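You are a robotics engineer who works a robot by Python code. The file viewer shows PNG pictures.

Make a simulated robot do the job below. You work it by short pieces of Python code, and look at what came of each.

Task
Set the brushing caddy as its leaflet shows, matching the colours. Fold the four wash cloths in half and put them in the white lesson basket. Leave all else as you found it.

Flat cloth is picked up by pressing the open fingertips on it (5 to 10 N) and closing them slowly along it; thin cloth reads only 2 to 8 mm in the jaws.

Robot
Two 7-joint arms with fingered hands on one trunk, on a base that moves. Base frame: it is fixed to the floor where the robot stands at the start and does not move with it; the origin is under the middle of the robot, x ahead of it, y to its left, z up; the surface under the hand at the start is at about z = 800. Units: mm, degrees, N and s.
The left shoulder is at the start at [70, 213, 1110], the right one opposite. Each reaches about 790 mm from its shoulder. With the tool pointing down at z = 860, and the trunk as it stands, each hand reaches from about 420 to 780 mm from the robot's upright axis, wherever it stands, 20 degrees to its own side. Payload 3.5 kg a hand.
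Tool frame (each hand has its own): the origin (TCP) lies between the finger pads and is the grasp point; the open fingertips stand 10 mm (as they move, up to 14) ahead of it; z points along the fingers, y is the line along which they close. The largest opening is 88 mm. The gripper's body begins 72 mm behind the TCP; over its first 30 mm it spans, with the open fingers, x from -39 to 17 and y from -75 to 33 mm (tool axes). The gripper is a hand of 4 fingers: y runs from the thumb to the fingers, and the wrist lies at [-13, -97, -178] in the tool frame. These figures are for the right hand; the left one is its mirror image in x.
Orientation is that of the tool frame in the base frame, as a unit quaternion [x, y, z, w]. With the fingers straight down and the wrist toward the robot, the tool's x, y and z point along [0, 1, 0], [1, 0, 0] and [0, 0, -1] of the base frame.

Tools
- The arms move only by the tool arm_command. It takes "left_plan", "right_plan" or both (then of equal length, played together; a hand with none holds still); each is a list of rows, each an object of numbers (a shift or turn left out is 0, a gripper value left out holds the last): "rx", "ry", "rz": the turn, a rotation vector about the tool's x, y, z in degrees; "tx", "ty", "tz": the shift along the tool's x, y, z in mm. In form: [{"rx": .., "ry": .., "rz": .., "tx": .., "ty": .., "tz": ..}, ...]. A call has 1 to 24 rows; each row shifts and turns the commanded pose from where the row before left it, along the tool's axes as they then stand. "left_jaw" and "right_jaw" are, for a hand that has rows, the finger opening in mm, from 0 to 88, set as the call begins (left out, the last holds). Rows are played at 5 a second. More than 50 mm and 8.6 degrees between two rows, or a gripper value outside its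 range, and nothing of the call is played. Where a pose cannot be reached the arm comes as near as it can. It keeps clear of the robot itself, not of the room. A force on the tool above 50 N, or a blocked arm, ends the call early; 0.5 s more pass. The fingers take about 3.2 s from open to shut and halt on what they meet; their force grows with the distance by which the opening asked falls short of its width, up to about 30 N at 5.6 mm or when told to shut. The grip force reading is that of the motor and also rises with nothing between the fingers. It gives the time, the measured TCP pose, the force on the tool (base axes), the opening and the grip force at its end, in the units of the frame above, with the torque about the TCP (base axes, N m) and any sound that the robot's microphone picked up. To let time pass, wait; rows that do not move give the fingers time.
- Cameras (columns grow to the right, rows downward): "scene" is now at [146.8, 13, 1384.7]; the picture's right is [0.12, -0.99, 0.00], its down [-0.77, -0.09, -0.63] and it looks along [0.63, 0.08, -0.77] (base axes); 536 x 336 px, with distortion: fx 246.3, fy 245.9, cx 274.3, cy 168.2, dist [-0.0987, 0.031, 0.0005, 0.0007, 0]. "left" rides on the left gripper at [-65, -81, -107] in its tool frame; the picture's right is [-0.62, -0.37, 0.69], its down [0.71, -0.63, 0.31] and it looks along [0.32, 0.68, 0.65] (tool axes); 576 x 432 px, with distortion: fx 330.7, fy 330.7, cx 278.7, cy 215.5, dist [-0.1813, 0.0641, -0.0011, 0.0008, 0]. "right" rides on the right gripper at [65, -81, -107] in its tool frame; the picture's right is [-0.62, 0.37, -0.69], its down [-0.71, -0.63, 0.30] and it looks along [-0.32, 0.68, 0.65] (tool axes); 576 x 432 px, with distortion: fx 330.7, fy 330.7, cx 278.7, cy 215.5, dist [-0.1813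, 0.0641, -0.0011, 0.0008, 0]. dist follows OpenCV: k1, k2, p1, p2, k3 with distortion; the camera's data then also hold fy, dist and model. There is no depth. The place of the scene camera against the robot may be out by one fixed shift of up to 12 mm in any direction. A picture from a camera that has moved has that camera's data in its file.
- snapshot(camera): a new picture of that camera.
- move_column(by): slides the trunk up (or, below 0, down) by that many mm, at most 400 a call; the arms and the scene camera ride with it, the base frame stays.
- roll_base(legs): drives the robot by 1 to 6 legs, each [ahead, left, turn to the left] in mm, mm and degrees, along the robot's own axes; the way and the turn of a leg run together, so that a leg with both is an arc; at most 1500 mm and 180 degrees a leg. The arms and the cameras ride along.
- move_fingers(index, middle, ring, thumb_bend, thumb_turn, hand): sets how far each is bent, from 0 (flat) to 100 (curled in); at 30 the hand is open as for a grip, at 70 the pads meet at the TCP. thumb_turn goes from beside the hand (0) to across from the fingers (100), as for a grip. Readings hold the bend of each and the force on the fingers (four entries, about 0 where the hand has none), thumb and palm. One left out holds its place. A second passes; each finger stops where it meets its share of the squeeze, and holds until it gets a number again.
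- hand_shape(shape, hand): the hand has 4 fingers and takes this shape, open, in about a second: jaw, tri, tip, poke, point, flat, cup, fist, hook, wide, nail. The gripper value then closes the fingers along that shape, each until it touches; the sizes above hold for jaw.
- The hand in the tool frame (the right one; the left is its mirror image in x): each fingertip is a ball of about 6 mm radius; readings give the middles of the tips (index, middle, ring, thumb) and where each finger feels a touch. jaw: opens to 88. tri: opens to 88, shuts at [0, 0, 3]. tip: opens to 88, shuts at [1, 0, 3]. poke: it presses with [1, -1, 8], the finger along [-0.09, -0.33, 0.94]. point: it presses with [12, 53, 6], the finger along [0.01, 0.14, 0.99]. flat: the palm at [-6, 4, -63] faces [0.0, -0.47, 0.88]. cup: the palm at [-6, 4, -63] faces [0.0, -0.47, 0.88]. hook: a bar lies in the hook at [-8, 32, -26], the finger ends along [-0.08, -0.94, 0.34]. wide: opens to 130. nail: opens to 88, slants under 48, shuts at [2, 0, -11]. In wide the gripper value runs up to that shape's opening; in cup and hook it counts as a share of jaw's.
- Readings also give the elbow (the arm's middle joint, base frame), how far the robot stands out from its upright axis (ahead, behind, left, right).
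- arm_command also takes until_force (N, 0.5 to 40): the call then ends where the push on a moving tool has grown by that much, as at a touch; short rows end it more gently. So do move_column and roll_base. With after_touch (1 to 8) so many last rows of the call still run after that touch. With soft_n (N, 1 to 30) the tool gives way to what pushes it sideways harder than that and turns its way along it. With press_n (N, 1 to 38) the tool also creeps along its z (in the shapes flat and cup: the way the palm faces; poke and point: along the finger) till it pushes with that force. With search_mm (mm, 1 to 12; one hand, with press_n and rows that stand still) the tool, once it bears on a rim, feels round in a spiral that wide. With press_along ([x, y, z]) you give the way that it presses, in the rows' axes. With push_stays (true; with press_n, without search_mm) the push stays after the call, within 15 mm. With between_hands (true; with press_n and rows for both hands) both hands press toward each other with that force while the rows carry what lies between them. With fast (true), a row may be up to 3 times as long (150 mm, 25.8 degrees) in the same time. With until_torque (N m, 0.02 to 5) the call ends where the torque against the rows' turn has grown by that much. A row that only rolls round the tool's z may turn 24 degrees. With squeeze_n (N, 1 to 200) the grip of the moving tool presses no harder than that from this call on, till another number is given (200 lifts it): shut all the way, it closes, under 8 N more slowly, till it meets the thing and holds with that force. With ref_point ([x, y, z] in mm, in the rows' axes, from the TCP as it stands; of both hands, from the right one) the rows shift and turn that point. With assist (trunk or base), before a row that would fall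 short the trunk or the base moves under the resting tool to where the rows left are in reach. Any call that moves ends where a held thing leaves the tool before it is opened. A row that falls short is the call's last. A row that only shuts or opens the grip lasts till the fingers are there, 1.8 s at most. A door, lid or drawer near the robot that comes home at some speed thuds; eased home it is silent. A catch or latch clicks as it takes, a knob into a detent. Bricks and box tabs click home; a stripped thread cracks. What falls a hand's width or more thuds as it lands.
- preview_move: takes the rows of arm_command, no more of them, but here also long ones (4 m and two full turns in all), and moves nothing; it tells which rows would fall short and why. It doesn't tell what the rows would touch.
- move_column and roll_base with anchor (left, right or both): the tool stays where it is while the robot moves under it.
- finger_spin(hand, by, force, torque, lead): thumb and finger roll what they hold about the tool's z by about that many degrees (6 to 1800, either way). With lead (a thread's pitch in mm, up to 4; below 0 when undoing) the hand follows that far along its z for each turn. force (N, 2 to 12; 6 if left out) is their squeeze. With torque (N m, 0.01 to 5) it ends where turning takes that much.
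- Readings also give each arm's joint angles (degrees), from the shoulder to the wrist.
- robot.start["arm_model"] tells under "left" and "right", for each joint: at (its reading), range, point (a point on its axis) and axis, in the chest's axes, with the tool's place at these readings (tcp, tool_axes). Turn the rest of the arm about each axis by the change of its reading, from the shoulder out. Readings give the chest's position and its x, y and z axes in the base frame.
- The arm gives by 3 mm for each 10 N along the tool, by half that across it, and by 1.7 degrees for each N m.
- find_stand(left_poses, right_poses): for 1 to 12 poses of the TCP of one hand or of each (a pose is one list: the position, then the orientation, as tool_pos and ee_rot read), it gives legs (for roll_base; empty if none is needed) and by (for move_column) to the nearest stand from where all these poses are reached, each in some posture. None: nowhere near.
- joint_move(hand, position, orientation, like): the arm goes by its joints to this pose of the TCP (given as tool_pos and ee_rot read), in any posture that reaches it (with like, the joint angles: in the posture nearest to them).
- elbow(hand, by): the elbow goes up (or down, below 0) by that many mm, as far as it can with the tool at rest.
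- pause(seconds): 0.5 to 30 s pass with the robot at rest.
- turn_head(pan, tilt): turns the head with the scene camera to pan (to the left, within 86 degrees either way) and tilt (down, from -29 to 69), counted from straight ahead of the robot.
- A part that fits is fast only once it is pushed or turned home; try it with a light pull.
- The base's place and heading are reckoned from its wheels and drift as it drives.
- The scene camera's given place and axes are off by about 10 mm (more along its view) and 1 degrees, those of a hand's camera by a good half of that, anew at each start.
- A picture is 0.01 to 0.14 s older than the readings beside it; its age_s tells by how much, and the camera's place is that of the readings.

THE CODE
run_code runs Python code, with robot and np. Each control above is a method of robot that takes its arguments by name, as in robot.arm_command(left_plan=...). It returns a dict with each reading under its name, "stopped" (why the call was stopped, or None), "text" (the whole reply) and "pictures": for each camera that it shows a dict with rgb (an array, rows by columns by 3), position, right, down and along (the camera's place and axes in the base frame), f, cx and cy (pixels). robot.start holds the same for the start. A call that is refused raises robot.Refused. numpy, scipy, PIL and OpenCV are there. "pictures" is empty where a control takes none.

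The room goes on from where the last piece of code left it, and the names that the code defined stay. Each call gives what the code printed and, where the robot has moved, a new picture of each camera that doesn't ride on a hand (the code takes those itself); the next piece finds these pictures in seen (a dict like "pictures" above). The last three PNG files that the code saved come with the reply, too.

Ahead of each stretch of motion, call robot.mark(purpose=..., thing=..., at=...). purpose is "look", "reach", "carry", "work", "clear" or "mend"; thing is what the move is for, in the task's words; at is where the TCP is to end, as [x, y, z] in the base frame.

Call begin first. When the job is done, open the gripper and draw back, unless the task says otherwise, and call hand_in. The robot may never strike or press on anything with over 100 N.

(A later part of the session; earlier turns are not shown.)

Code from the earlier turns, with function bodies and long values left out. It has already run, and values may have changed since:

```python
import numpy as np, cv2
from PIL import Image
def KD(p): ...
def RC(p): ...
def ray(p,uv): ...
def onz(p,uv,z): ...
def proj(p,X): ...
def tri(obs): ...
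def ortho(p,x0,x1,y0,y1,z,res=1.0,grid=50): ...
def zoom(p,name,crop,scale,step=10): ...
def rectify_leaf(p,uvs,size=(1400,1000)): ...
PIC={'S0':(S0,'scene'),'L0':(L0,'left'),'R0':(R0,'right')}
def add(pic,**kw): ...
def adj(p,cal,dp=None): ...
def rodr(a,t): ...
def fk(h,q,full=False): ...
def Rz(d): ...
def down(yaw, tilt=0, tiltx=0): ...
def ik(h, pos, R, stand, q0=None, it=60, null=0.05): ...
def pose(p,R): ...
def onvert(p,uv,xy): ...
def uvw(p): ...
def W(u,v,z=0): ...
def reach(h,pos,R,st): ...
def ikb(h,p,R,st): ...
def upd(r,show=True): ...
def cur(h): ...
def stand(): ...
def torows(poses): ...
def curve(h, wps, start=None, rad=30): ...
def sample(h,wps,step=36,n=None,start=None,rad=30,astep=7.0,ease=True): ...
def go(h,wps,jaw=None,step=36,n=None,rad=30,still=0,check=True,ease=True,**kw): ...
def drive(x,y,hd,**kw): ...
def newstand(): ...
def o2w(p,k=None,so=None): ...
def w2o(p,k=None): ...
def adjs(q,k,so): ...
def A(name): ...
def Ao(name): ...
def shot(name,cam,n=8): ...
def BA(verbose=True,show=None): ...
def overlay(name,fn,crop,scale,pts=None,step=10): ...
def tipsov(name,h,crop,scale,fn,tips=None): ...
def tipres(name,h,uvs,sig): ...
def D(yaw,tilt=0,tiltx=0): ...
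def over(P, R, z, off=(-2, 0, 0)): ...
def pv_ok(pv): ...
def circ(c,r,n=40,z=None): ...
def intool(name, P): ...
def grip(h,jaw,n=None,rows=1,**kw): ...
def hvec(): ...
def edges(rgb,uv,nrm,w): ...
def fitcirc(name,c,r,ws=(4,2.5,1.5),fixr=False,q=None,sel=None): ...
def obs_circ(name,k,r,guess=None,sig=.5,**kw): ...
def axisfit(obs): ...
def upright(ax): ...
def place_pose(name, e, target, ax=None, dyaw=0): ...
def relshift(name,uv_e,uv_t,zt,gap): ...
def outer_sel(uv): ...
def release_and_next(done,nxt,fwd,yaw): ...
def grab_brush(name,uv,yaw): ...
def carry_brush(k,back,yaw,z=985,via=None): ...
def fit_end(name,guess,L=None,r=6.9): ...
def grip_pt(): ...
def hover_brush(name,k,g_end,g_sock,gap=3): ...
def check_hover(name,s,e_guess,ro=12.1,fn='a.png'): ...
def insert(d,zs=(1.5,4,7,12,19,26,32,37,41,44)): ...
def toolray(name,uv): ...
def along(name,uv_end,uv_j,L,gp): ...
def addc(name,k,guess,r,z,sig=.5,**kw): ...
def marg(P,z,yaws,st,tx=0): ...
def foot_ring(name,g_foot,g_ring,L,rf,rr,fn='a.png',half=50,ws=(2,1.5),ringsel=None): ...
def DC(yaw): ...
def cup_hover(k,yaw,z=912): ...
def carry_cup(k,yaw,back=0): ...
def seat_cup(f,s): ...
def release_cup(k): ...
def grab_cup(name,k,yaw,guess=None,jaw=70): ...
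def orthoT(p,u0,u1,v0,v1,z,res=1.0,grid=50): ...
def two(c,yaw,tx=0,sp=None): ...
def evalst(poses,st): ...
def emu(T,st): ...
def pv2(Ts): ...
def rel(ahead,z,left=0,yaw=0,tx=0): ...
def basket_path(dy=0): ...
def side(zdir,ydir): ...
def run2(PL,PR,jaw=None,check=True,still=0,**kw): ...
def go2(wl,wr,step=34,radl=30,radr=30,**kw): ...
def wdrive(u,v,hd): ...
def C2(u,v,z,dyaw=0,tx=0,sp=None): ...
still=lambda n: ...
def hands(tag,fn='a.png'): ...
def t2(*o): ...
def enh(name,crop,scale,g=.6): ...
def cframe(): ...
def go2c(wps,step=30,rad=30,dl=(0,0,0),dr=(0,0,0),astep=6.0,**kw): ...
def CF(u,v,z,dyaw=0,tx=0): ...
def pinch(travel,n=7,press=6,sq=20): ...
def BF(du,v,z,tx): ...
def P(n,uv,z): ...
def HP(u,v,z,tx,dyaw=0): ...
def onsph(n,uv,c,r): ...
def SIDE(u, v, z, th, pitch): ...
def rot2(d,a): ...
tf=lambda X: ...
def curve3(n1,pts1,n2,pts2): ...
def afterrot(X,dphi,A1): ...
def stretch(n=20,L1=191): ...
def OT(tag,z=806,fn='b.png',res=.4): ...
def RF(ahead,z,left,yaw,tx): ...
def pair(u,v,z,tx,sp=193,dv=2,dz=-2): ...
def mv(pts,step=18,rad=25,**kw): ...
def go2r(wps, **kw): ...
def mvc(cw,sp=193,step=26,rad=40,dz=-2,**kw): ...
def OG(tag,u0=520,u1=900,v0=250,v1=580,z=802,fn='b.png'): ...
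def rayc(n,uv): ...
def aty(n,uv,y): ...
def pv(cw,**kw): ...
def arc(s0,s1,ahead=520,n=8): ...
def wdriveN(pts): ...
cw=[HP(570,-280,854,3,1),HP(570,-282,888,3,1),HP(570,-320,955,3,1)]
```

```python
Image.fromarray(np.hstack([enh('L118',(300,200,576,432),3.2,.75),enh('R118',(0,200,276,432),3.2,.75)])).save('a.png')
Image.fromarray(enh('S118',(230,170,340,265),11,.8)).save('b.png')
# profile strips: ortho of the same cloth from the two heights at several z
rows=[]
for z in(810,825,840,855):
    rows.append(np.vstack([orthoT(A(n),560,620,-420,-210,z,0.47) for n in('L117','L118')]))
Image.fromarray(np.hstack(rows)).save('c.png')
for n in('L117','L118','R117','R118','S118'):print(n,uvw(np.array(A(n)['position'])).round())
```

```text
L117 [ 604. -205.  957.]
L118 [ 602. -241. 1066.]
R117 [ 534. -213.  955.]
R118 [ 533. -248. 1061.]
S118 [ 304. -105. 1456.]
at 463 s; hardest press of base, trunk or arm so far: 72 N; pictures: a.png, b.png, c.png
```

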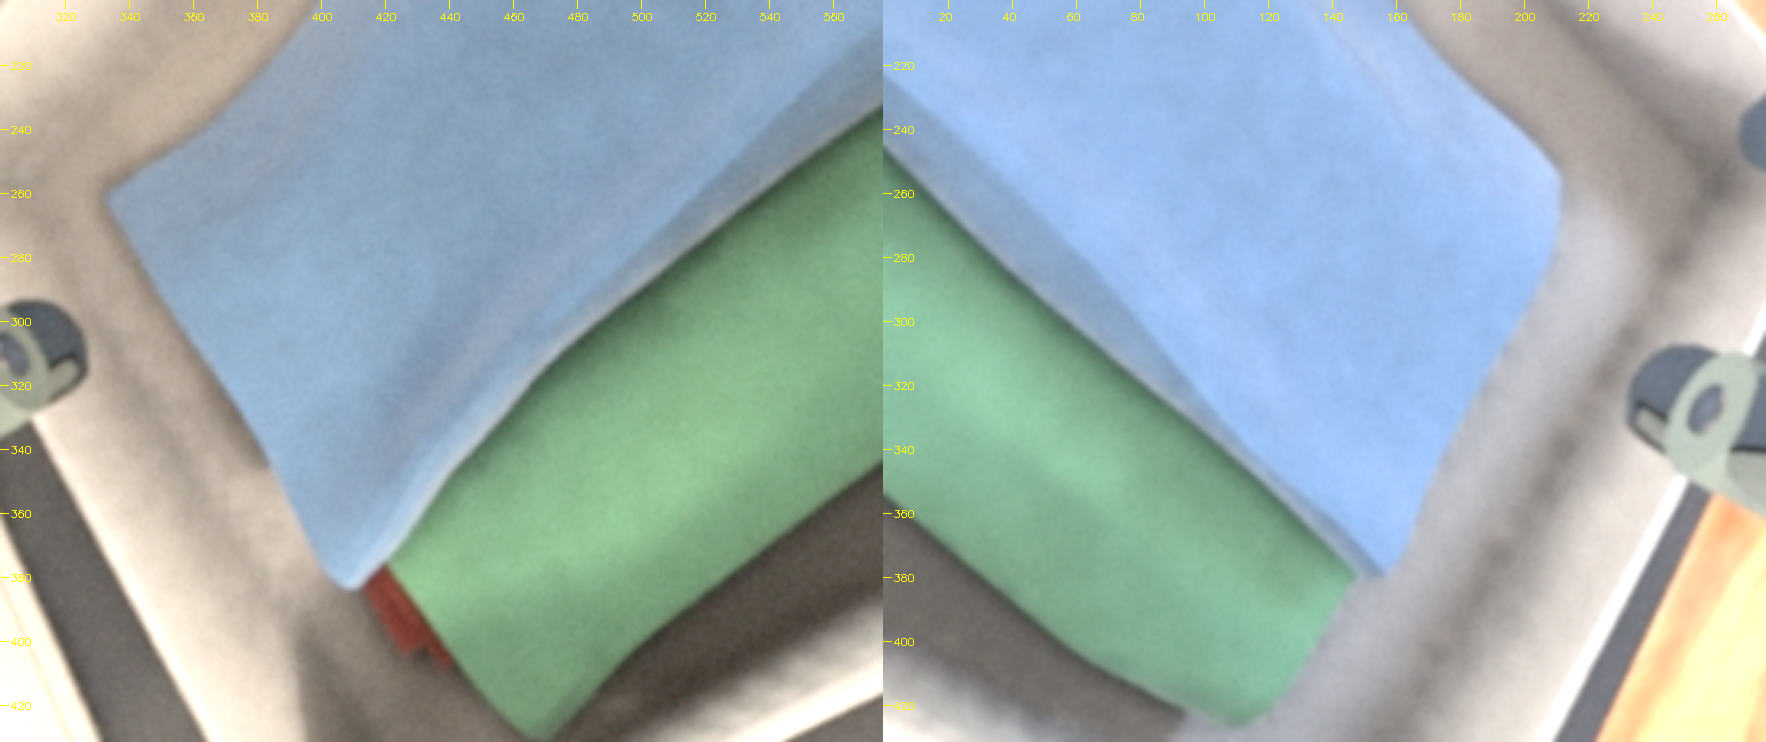

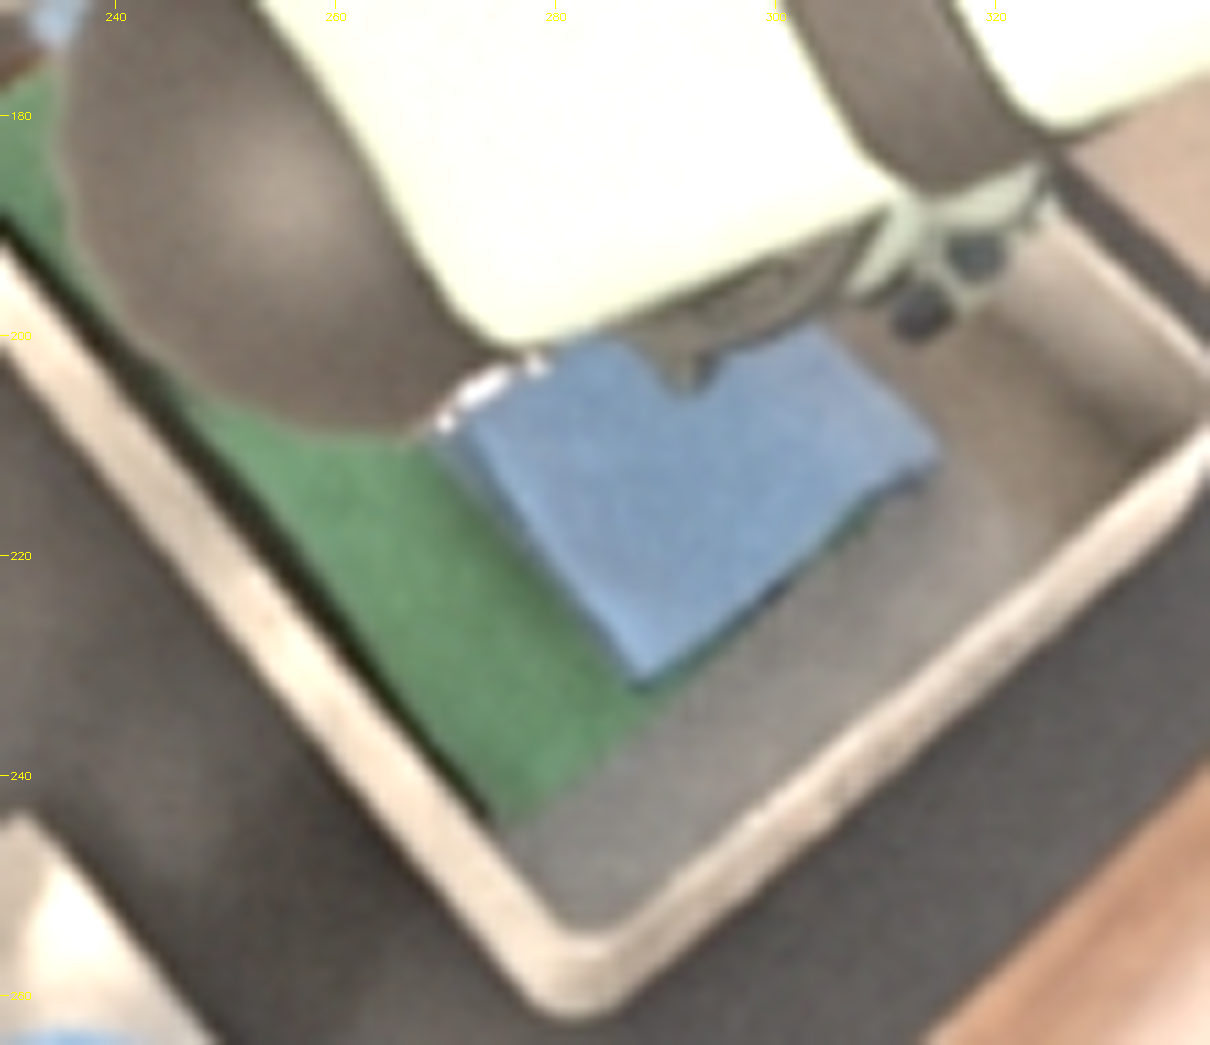

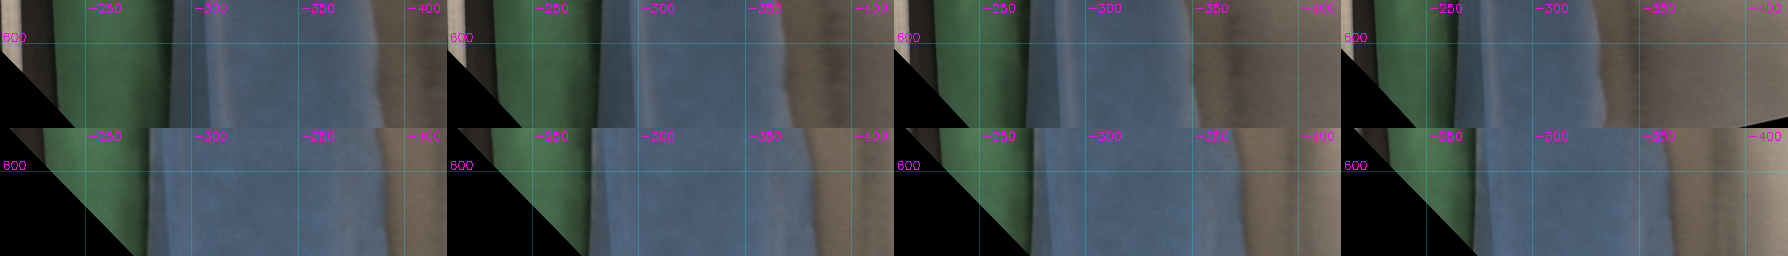

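```python
arc((188,-25,-38),(-50,722,-2))
robot.mark(purpose='reach',thing='yellow wash cloth',at=[float(x) for x in CF(474,728,810,-2,0)[0]])
cw=[RF(520,1010,0,0,0)]
print(pv(cw,step=30))
r=mvc(cw,step=30,sp=196,dz=0,jaw=36)
hands('119','c.png');OT('119',830,'c.png')
r=wdrive(-50,722,-2)
hands('120')
Image.fromarray(np.hstack([orthoT(A(k+'120'),300,660,560,900,801,0.57) for k in 'LRS'])).save('b.png')
```

```text
[188. -25.] -38 cloth L [ 677. -244.] R [ 519. -446.]
[185.  75.] -34 cloth L [ 689. -106.] R [ 548. -319.]
[174. 174.] -29 cloth L [690.  33.] R [ 566. -191.]
[155. 271.] -24 cloth L [681. 172.] R [575. -61.]
[128. 367.] -20 cloth L [661. 310.] R [573.  69.]
[ 94. 461.] -16 cloth L [630. 445.] R [561. 199.]
[ 53. 552.] -11 cloth L [588. 578.] R [539. 327.]
[  5. 639.] -6 cloth L [536. 707.] R [507. 453.]
[-50. 722.] -2 cloth L [474. 832.] R [465. 576.]
10 every row is in reach
t 465.4 stopped None base [193.0, 21.4, -22.6] chest z 1169.9
  right [636.0, -270.2, 1009.8] F [0.0, -0.5, 0.0] open 35.1 grip 0.0 ff [0.0, 0.0, 0.0, 0.0, 0.0, 0.0] q [139.4, 12.8, 40.8, 113.2, 42.7, 5.3, 2.8]
  left [711.7, -88.3, 1009.2] F [-0.2, -0.5, -1.0] open 35.1 grip 0.1 ff [0.1, 0.0, 0.0, 0.0, 0.0, 0.0] q [146.7, 2.4, 27.1, 114.2, 26.1, 2.1, 8.3]
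  >> left joints allow a turn about the tool's z of: [250.0, -50.0] | right joints allow a turn about the tool's z of: [70.0, -250.0] | hardest press of base, trunk or arm so far: 72 N | stops so far: 1
  rows 10 miss [ 1.  -0.3 -0.8] [ 0.6 -1.3 -0.2] elbows [507.9, 118.9, 1403.2] [347.9, -326.2, 1377.1]
t 470.2 stopped None base [-249.6, 679.1, 13.6] chest z 1169.8
  right [284.5, 708.5, 1010.4] F [0.4, -0.3, 0.5] open 35.1 grip 0.0 ff [0.1, 0.0, 0.0, 0.0, 0.0, 0.1] q [139.4, 12.8, 40.8, 113.1, 42.7, 5.3, 2.8]
  left [237.6, 899.3, 1009.4] F [0.1, -0.3, -1.0] open 35.1 grip 0.0 ff [0.0, 0.0, 0.1, 0.0, 0.1, 0.0] q [146.7, 2.4, 27.2, 114.3, 26.2, 2.1, 8.4]
  >> hardest press of base, trunk or arm so far: 72 N | stops so far: 1
at 470 s; hardest press of base, trunk or arm so far: 72 N; pictures: scene, c.png, a.png, b.png
```

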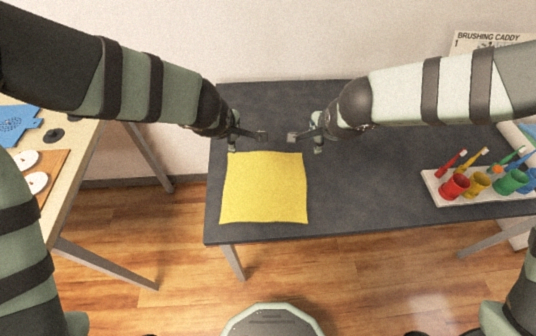

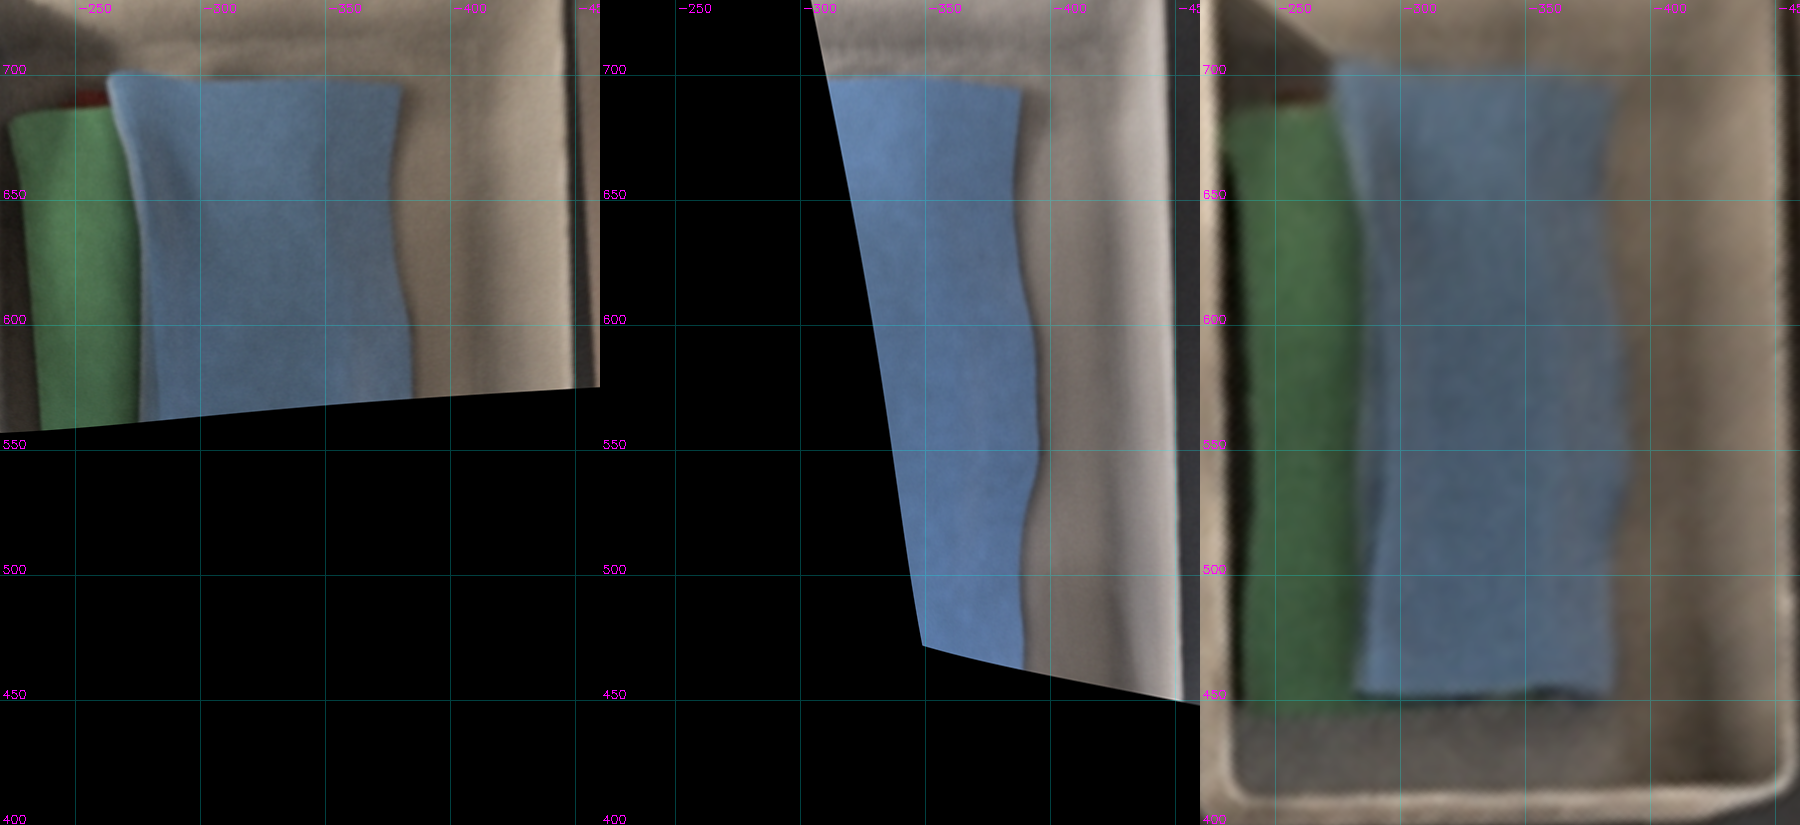

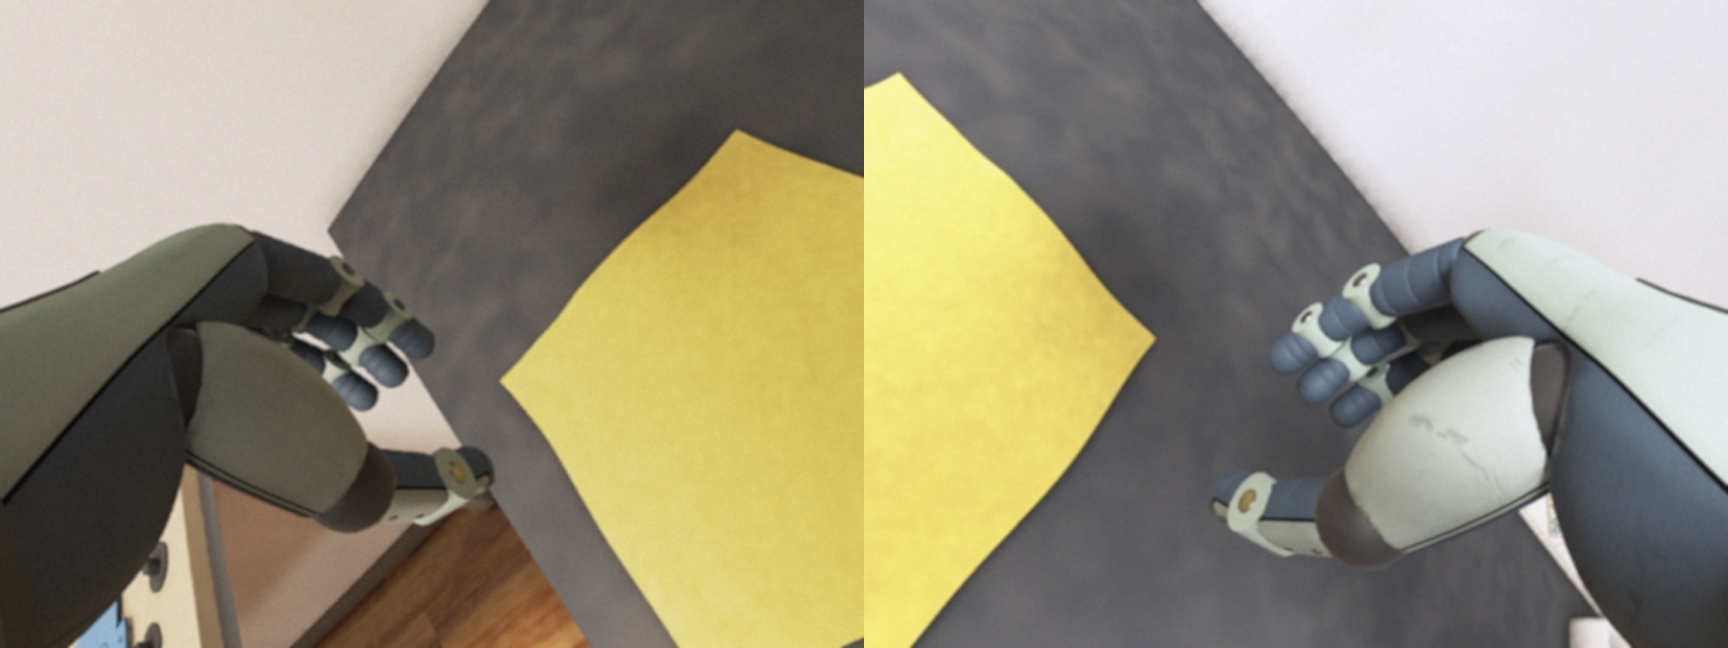

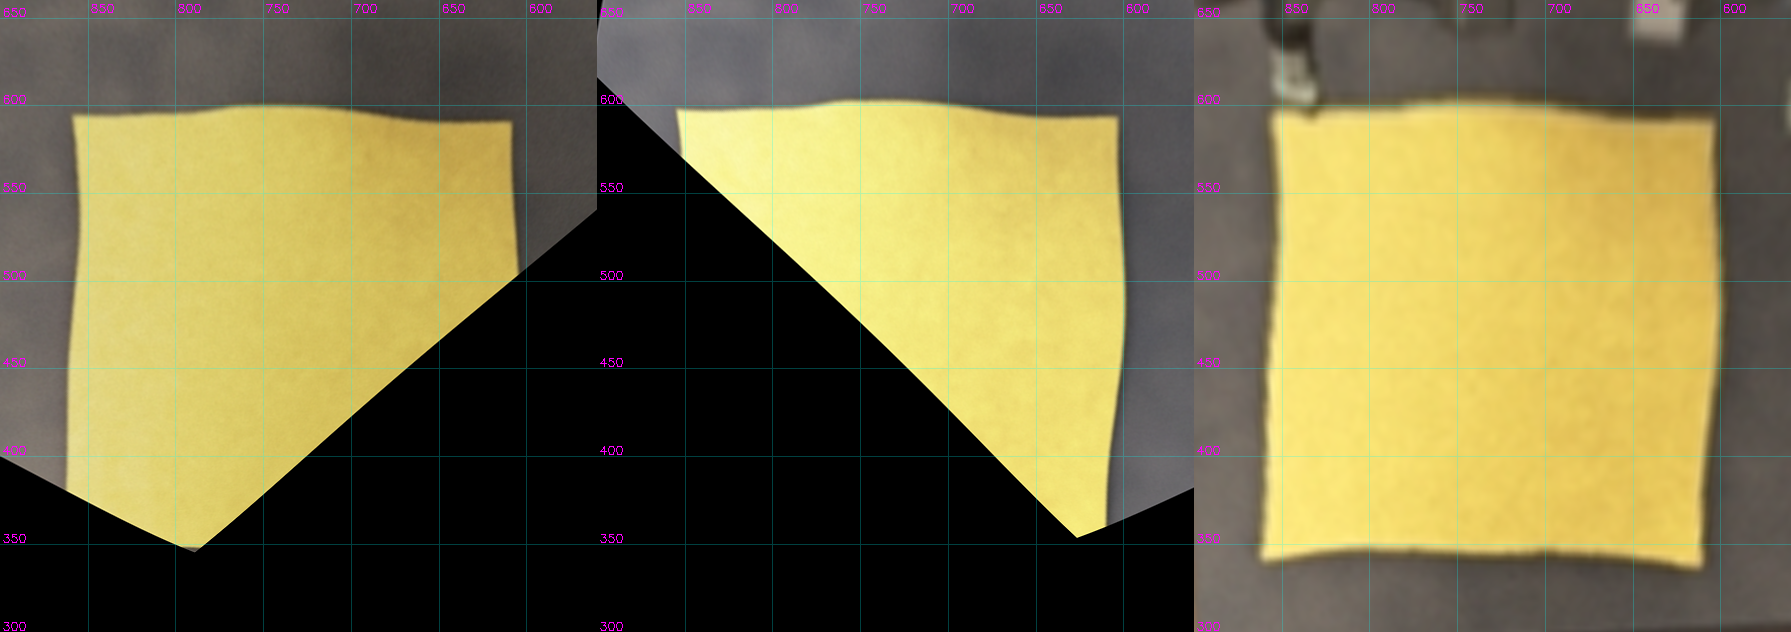

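```python
cw=[CF(468,730,880,0.4,0),CF(468,730,816,0.4,0)]
print(pv(cw,step=26,rad=35,sp=199))
r=mvc(cw,step=26,rad=35,sp=199,dz=-3)
r=upd(robot.arm_command(left_plan=still(5),right_plan=still(5),press_n=6))
hands('121')
Image.fromarray(np.hstack([orthoT(A(k+'121'),320,630,570,890,801.5,0.52) for k in 'LRS'])).save('b.png')
for h in('left','right'): print(h,uvw(o2w(cur(h)[0])).round(1))
```

```text
9 every row is in reach
t 472.9 stopped None base [-249.6, 679.2, 13.5] chest z 1170.2
  right [288.7, 731.5, 817.3] F [0.4, -0.3, 0.1] open 35.2 grip 0.0 ff [0.0, 0.0, 0.0, 0.1, 0.0, 0.1] q [109.5, 3.1, 32.8, 99.7, 32.7, 25.7, 0.1]
  left [235.7, 923.2, 814.6] F [0.4, -0.3, -0.9] open 35.2 grip 0.0 ff [0.0, 0.1, 0.0, 0.0, 0.0, 0.0] q [114.8, -1.9, 18.2, 104.7, 21.8, 26.0, 9.3]
  >> left joints allow a turn about the tool's z of: [250.0, -80.0] | right joints allow a turn about the tool's z of: [70.0, -150.0] | hardest press of base, trunk or arm so far: 72 N | stops so far: 1
  rows 9 miss [0.6 0.4 0.1] [ 0.2  0.4 -0.2] elbows [48.1, 950.8, 1269.0] [151.8, 557.1, 1246.0]
t 474.4 stopped None base [-249.6, 679.2, 13.6] chest z 1170.5
  right [289.4, 731.9, 811.6] F [1.0, -0.5, 5.1] open 37.2 grip 0.0 ff [0.0, 0.0, 0.1, 0.0, 0.0, 0.1] q [108.2, 2.7, 32.4, 98.4, 32.1, 26.0, -0.4]
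  left [236.1, 923.3, 809.1] F [-1.5, -0.1, 6.9] open 35.7 grip 0.0 ff [0.0, 0.0, 0.0, 0.1, 0.0, 0.0] q [113.5, -2.1, 17.9, 103.5, 21.6, 26.2, 9.1]
  >> left joints allow a turn about the tool's z of: [260.0, -80.0] | right joints allow a turn about the tool's z of: [60.0, -150.0] | hardest press of base, trunk or arm so far: 72 N | stops so far: 1
left [468.4 829.7 809.1]
right [469.7 631.  811.6]
at 474 s; hardest press of base, trunk or arm so far: 72 N; pictures: scene, a.png, b.png
```

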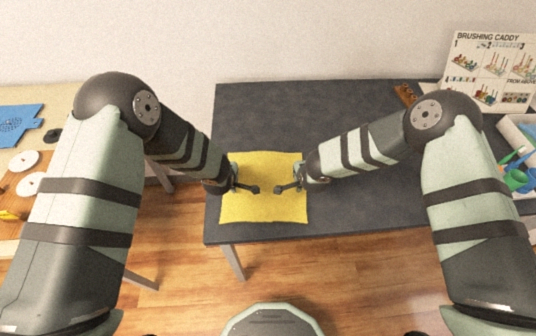

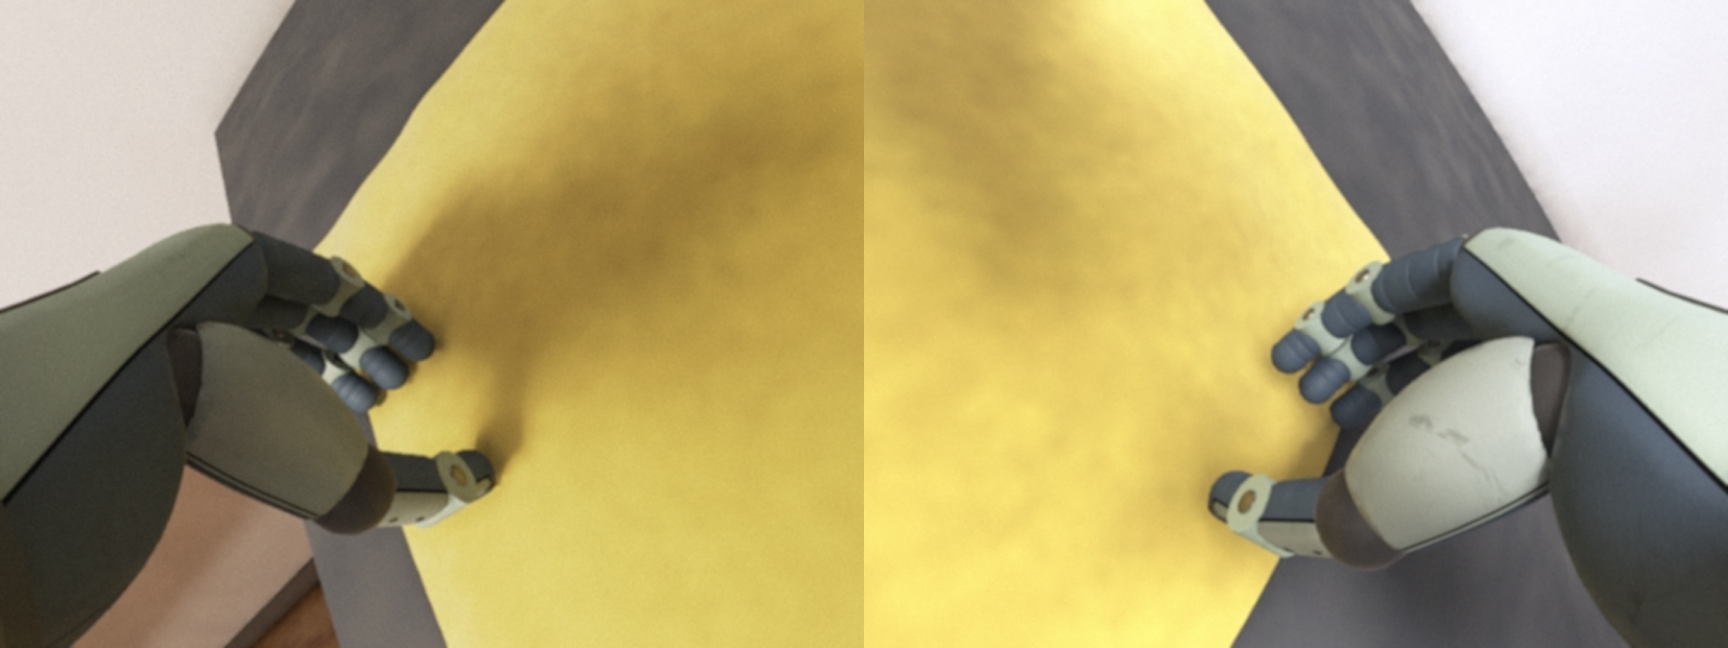

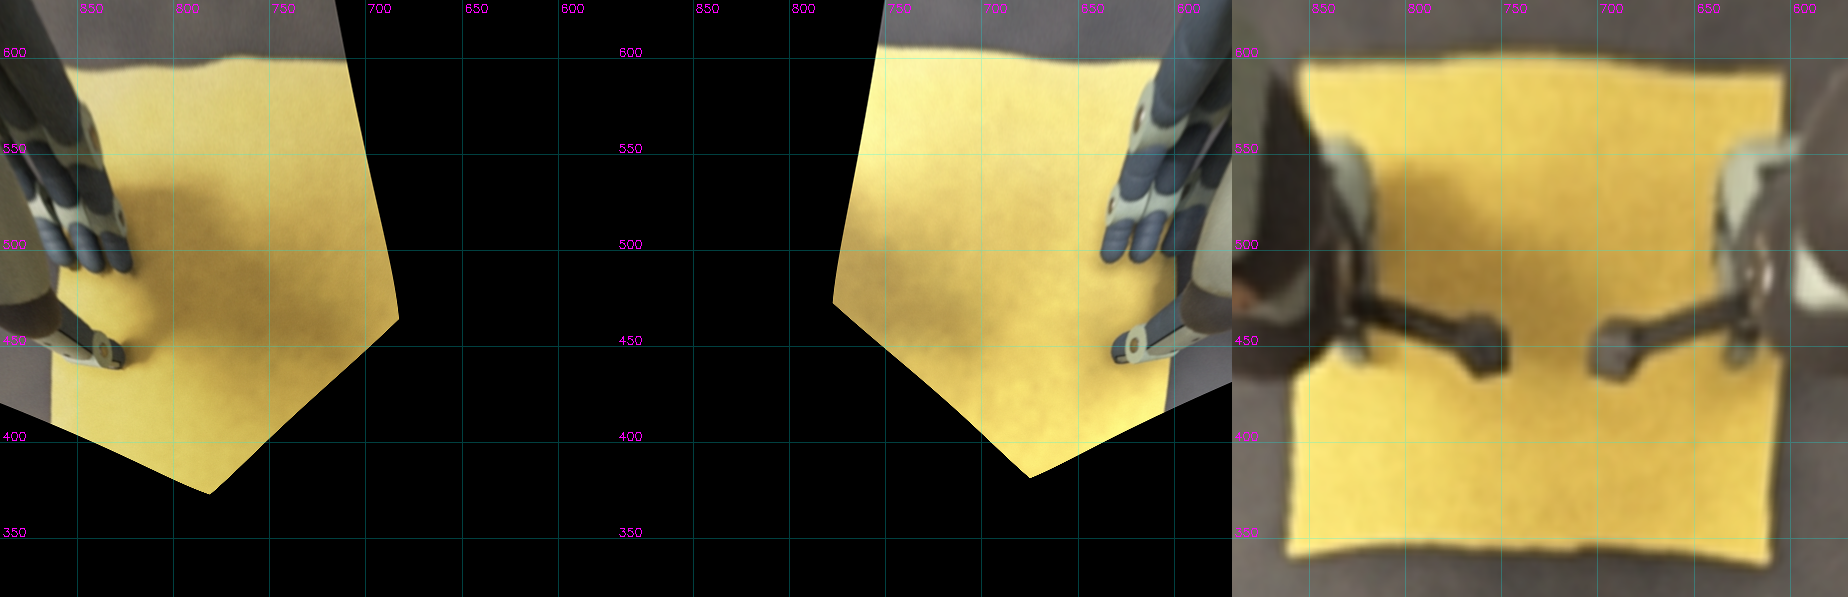

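```python
robot.mark(purpose='work',thing='yellow wash cloth',at=[float(x) for x in cframe()[0]])
r=pinch(13)
hands('122')
Image.fromarray(np.hstack([orthoT(A(k+'122'),320,630,570,890,801.5,0.52) for k in 'LRS'])).save('b.png')
for h in('left','right'): print(h,uvw(o2w(cur(h)[0])).round(1))
```

```text
t 476.5 stopped None base [-249.6, 679.2, 13.6] chest z 1170.4
  right [301.5, 735.7, 811.9] F [0.3, 1.5, 5.2] open 6.1 grip 20.1 ff [0.0, 0.1, 0.0, 0.0, 0.0, 0.0] q [107.7, 2.6, 32.1, 95.2, 31.0, 23.6, -2.0]
  left [248.7, 926.3, 808.4] F [-0.7, -1.3, 4.5] open 4.0 grip 20.0 ff [0.1, 0.1, 0.0, 0.0, 0.0, 0.1] q [112.7, -2.1, 17.6, 100.2, 20.7, 23.8, 7.7]
  >> left joints allow a turn about the tool's z of: [150.0, -70.0] | right joints allow a turn about the tool's z of: [70.0, -130.0] | hardest press of base, trunk or arm so far: 72 N | stops so far: 1
[[-5.9, -2.6, 2.1], [9.4, 0.3, 2.2], [23.7, -1.0, 0.0], [0.7, -17.4, 2.2]] [[4.2, 2.6, 3.2], [-10.1, 9.4, 2.7], [-22.8, 1.8, -0.4], [0.1, -13.1, 3.2]]
left [481.3 829.3 808.4]
right [482.4 631.5 811.9]
at 477 s; hardest press of base, trunk or arm so far: 72 N; pictures: scene, a.png, b.png
```

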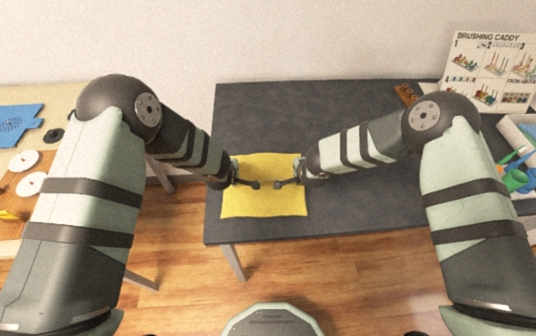

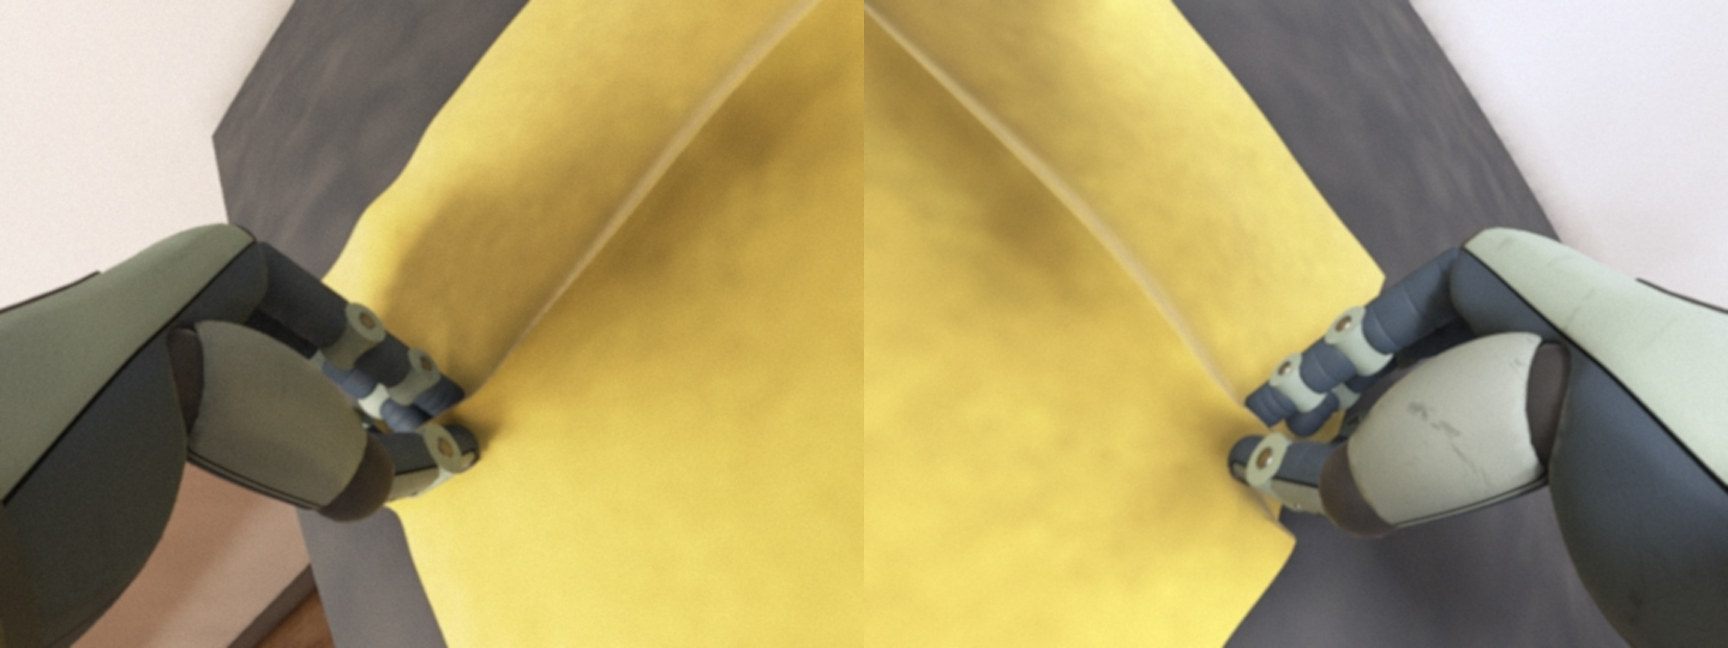

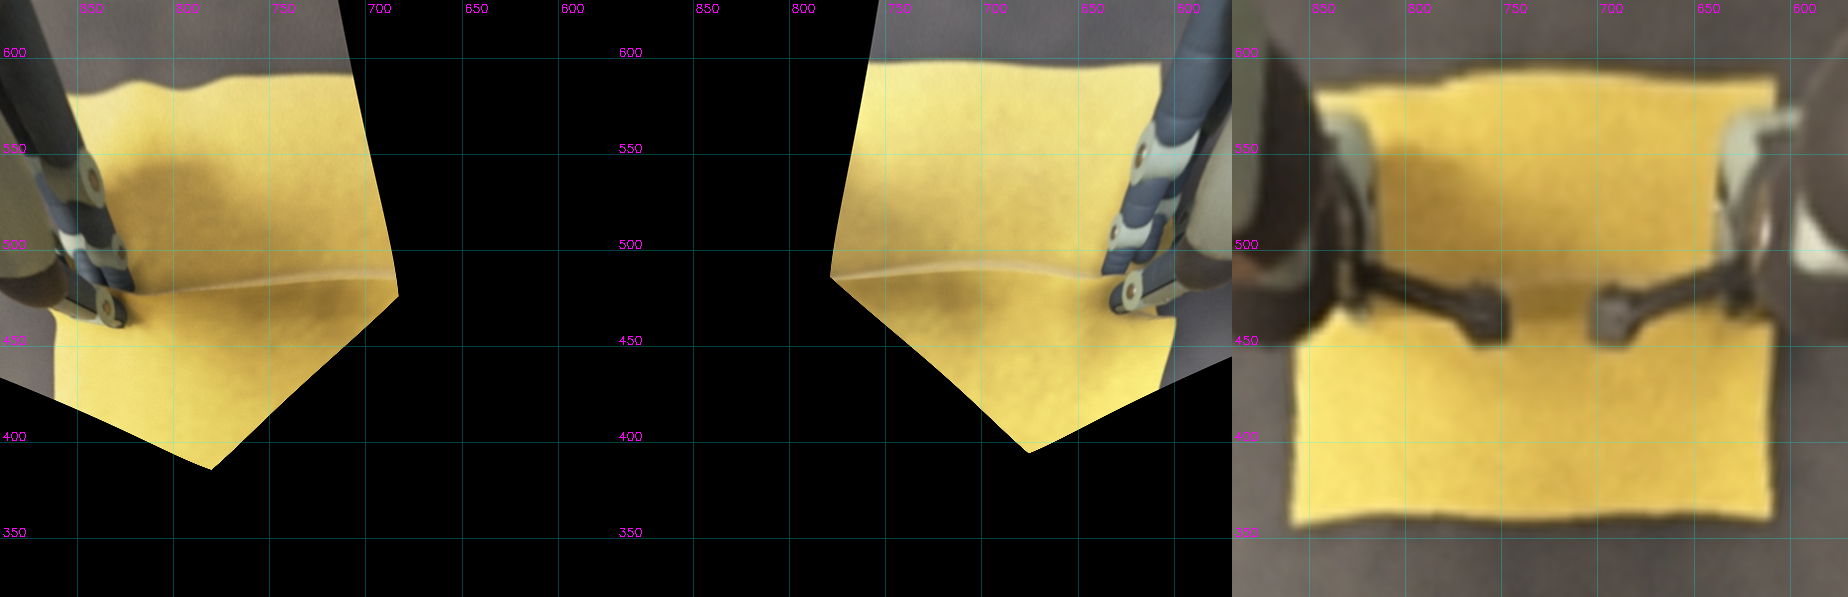

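```python
robot.mark(purpose='work',thing='yellow wash cloth (fold in half)',at=[float(x) for x in RF(525,1020,0,0,2)[0]])
c,R=cframe();print(np.linalg.norm(cur('left')[0]-cur('right')[0]))
cw=[(c+np.array([0,0,140.]),R),RF(525,1020,0,0,2)]
print(pv(cw,step=18,rad=30,sp=196.5))
r=mvc(cw,step=18,rad=30,sp=196.5,dz=-2)
hands('123')
Image.fromarray(zoom(PIC['S123'][0],None,(190,100,360,210),8,10)).save('b.png')
```

```text
197.8091251686837
14 every row is in reach
t 479.9 stopped None base [-249.6, 679.2, 13.6] chest z 1169.6
  right [283.5, 706.2, 1019.2] F [-0.1, 1.6, 0.0] open 0.1 grip 20.0 ff [0.0, 0.0, 0.0, 0.1, 0.1, 0.0] q [140.7, 13.4, 40.7, 112.1, 42.4, 1.4, 1.4]
  left [236.3, 898.3, 1016.5] F [0.6, -2.0, -1.3] open 0.0 grip 20.9 ff [0.1, 0.0, 0.0, 0.0, 0.1, 0.1] q [148.1, 2.0, 26.5, 113.4, 24.9, -1.5, 8.2]
  >> left joints allow a turn about the tool's z of: [250.0, -50.0] | right joints allow a turn about the tool's z of: [70.0, -250.0] | hardest press of base, trunk or arm so far: 72 N | stops so far: 1
  rows 14 miss [-1.2  0.2 -2.5] [-0.3 -1.  -1.8] elbows [-54.0, 943.1, 1406.8] [81.0, 488.2, 1382.1]
at 480 s; hardest press of base, trunk or arm so far: 72 N; pictures: scene, a.png, b.png
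```

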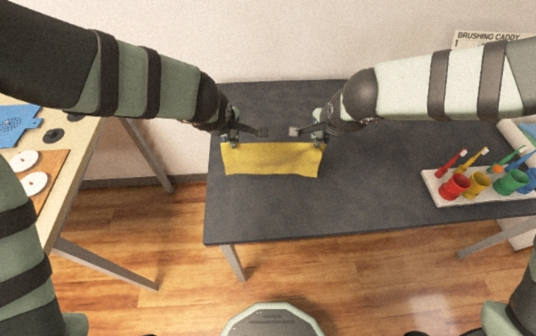

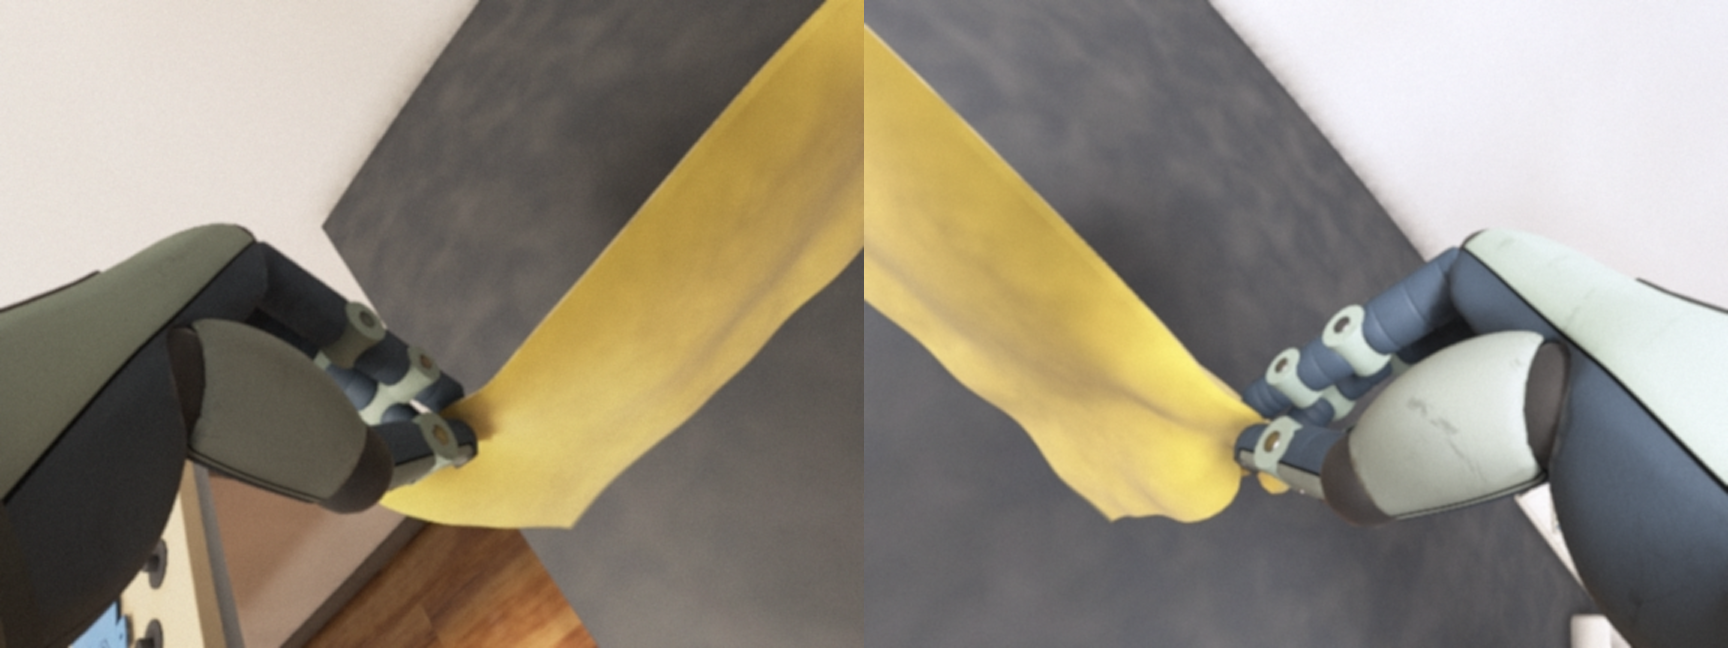

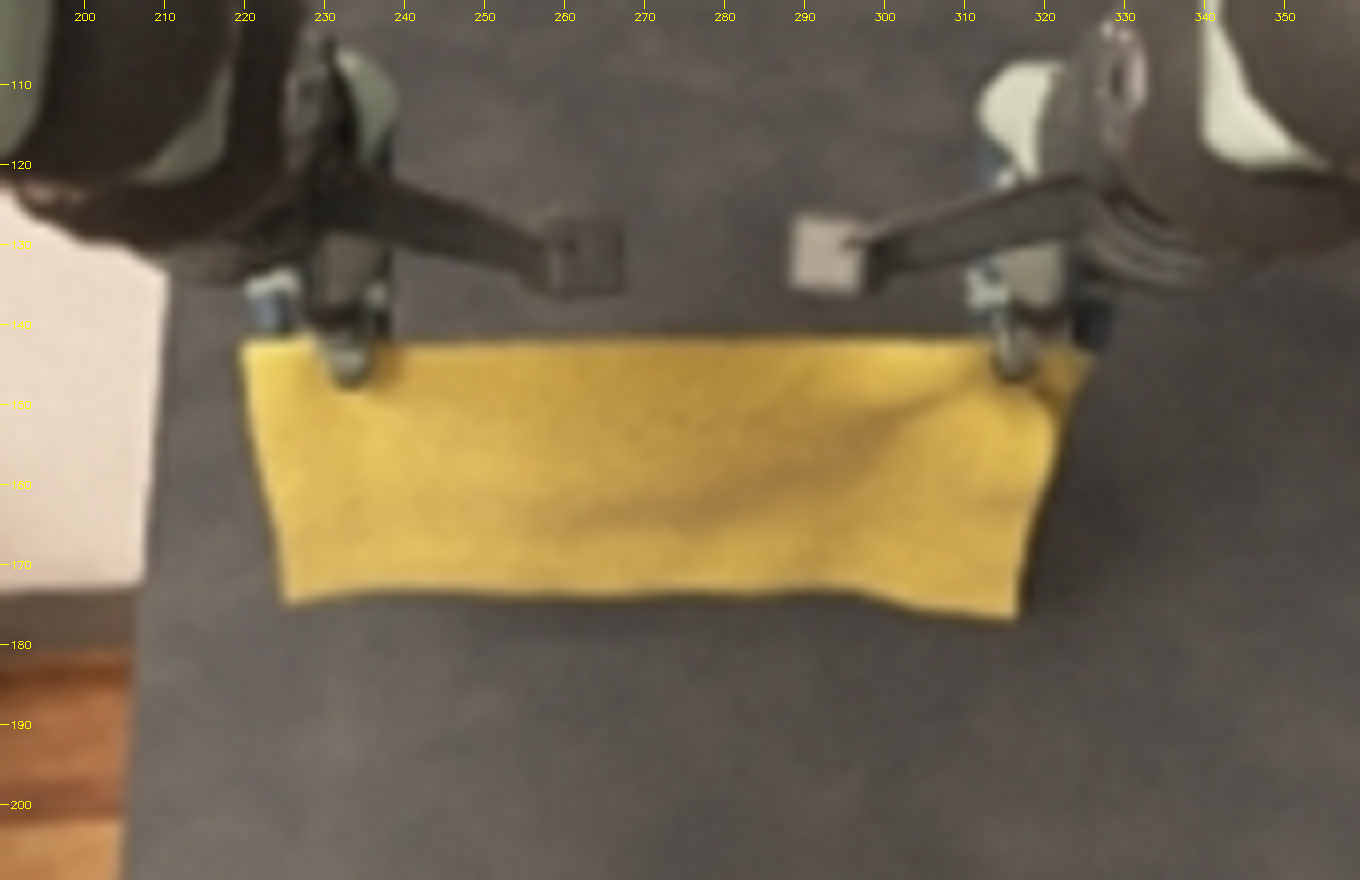

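```python
robot.mark(purpose='carry',thing='yellow wash cloth',at=[float(x) for x in w2o(W(603,-345,1020))])
r=wdrive(190,-22,-38)
hands('124')
Image.fromarray(np.hstack([orthoT(A(k+'124'),380,760,-490,-190,855,0.5) for k in 'LRS'])).save('b.png')
print(uvw(o2w(cur('left')[0])),uvw(o2w(cur('right')[0])))
```

```text
t 485.0 stopped None base [203.4, 13.5, -22.1] chest z 1169.8
  right [649.9, -275.2, 1018.4] F [1.0, 0.9, -0.3] open 0.1 grip 20.4 ff [0.0, 0.1, 0.1, 0.1, 0.0, 0.0] q [140.7, 13.4, 40.7, 112.0, 42.4, 1.4, 1.4]
  left [724.7, -91.7, 1015.9] F [-0.7, -2.0, -1.3] open 0.0 grip 20.1 ff [0.1, 0.0, 0.1, 0.0, 0.0, 0.0] q [148.1, 2.0, 26.4, 113.3, 24.8, -1.5, 8.1]
  >> hardest press of base, trunk or arm so far: 72 N | stops so far: 1
[ 674.2968201  -277.80598507 1015.9       ] [ 554.07909708 -435.33372572 1018.4       ]
at 485 s; hardest press of base, trunk or arm so far: 72 N; pictures: scene, a.png, b.png
```

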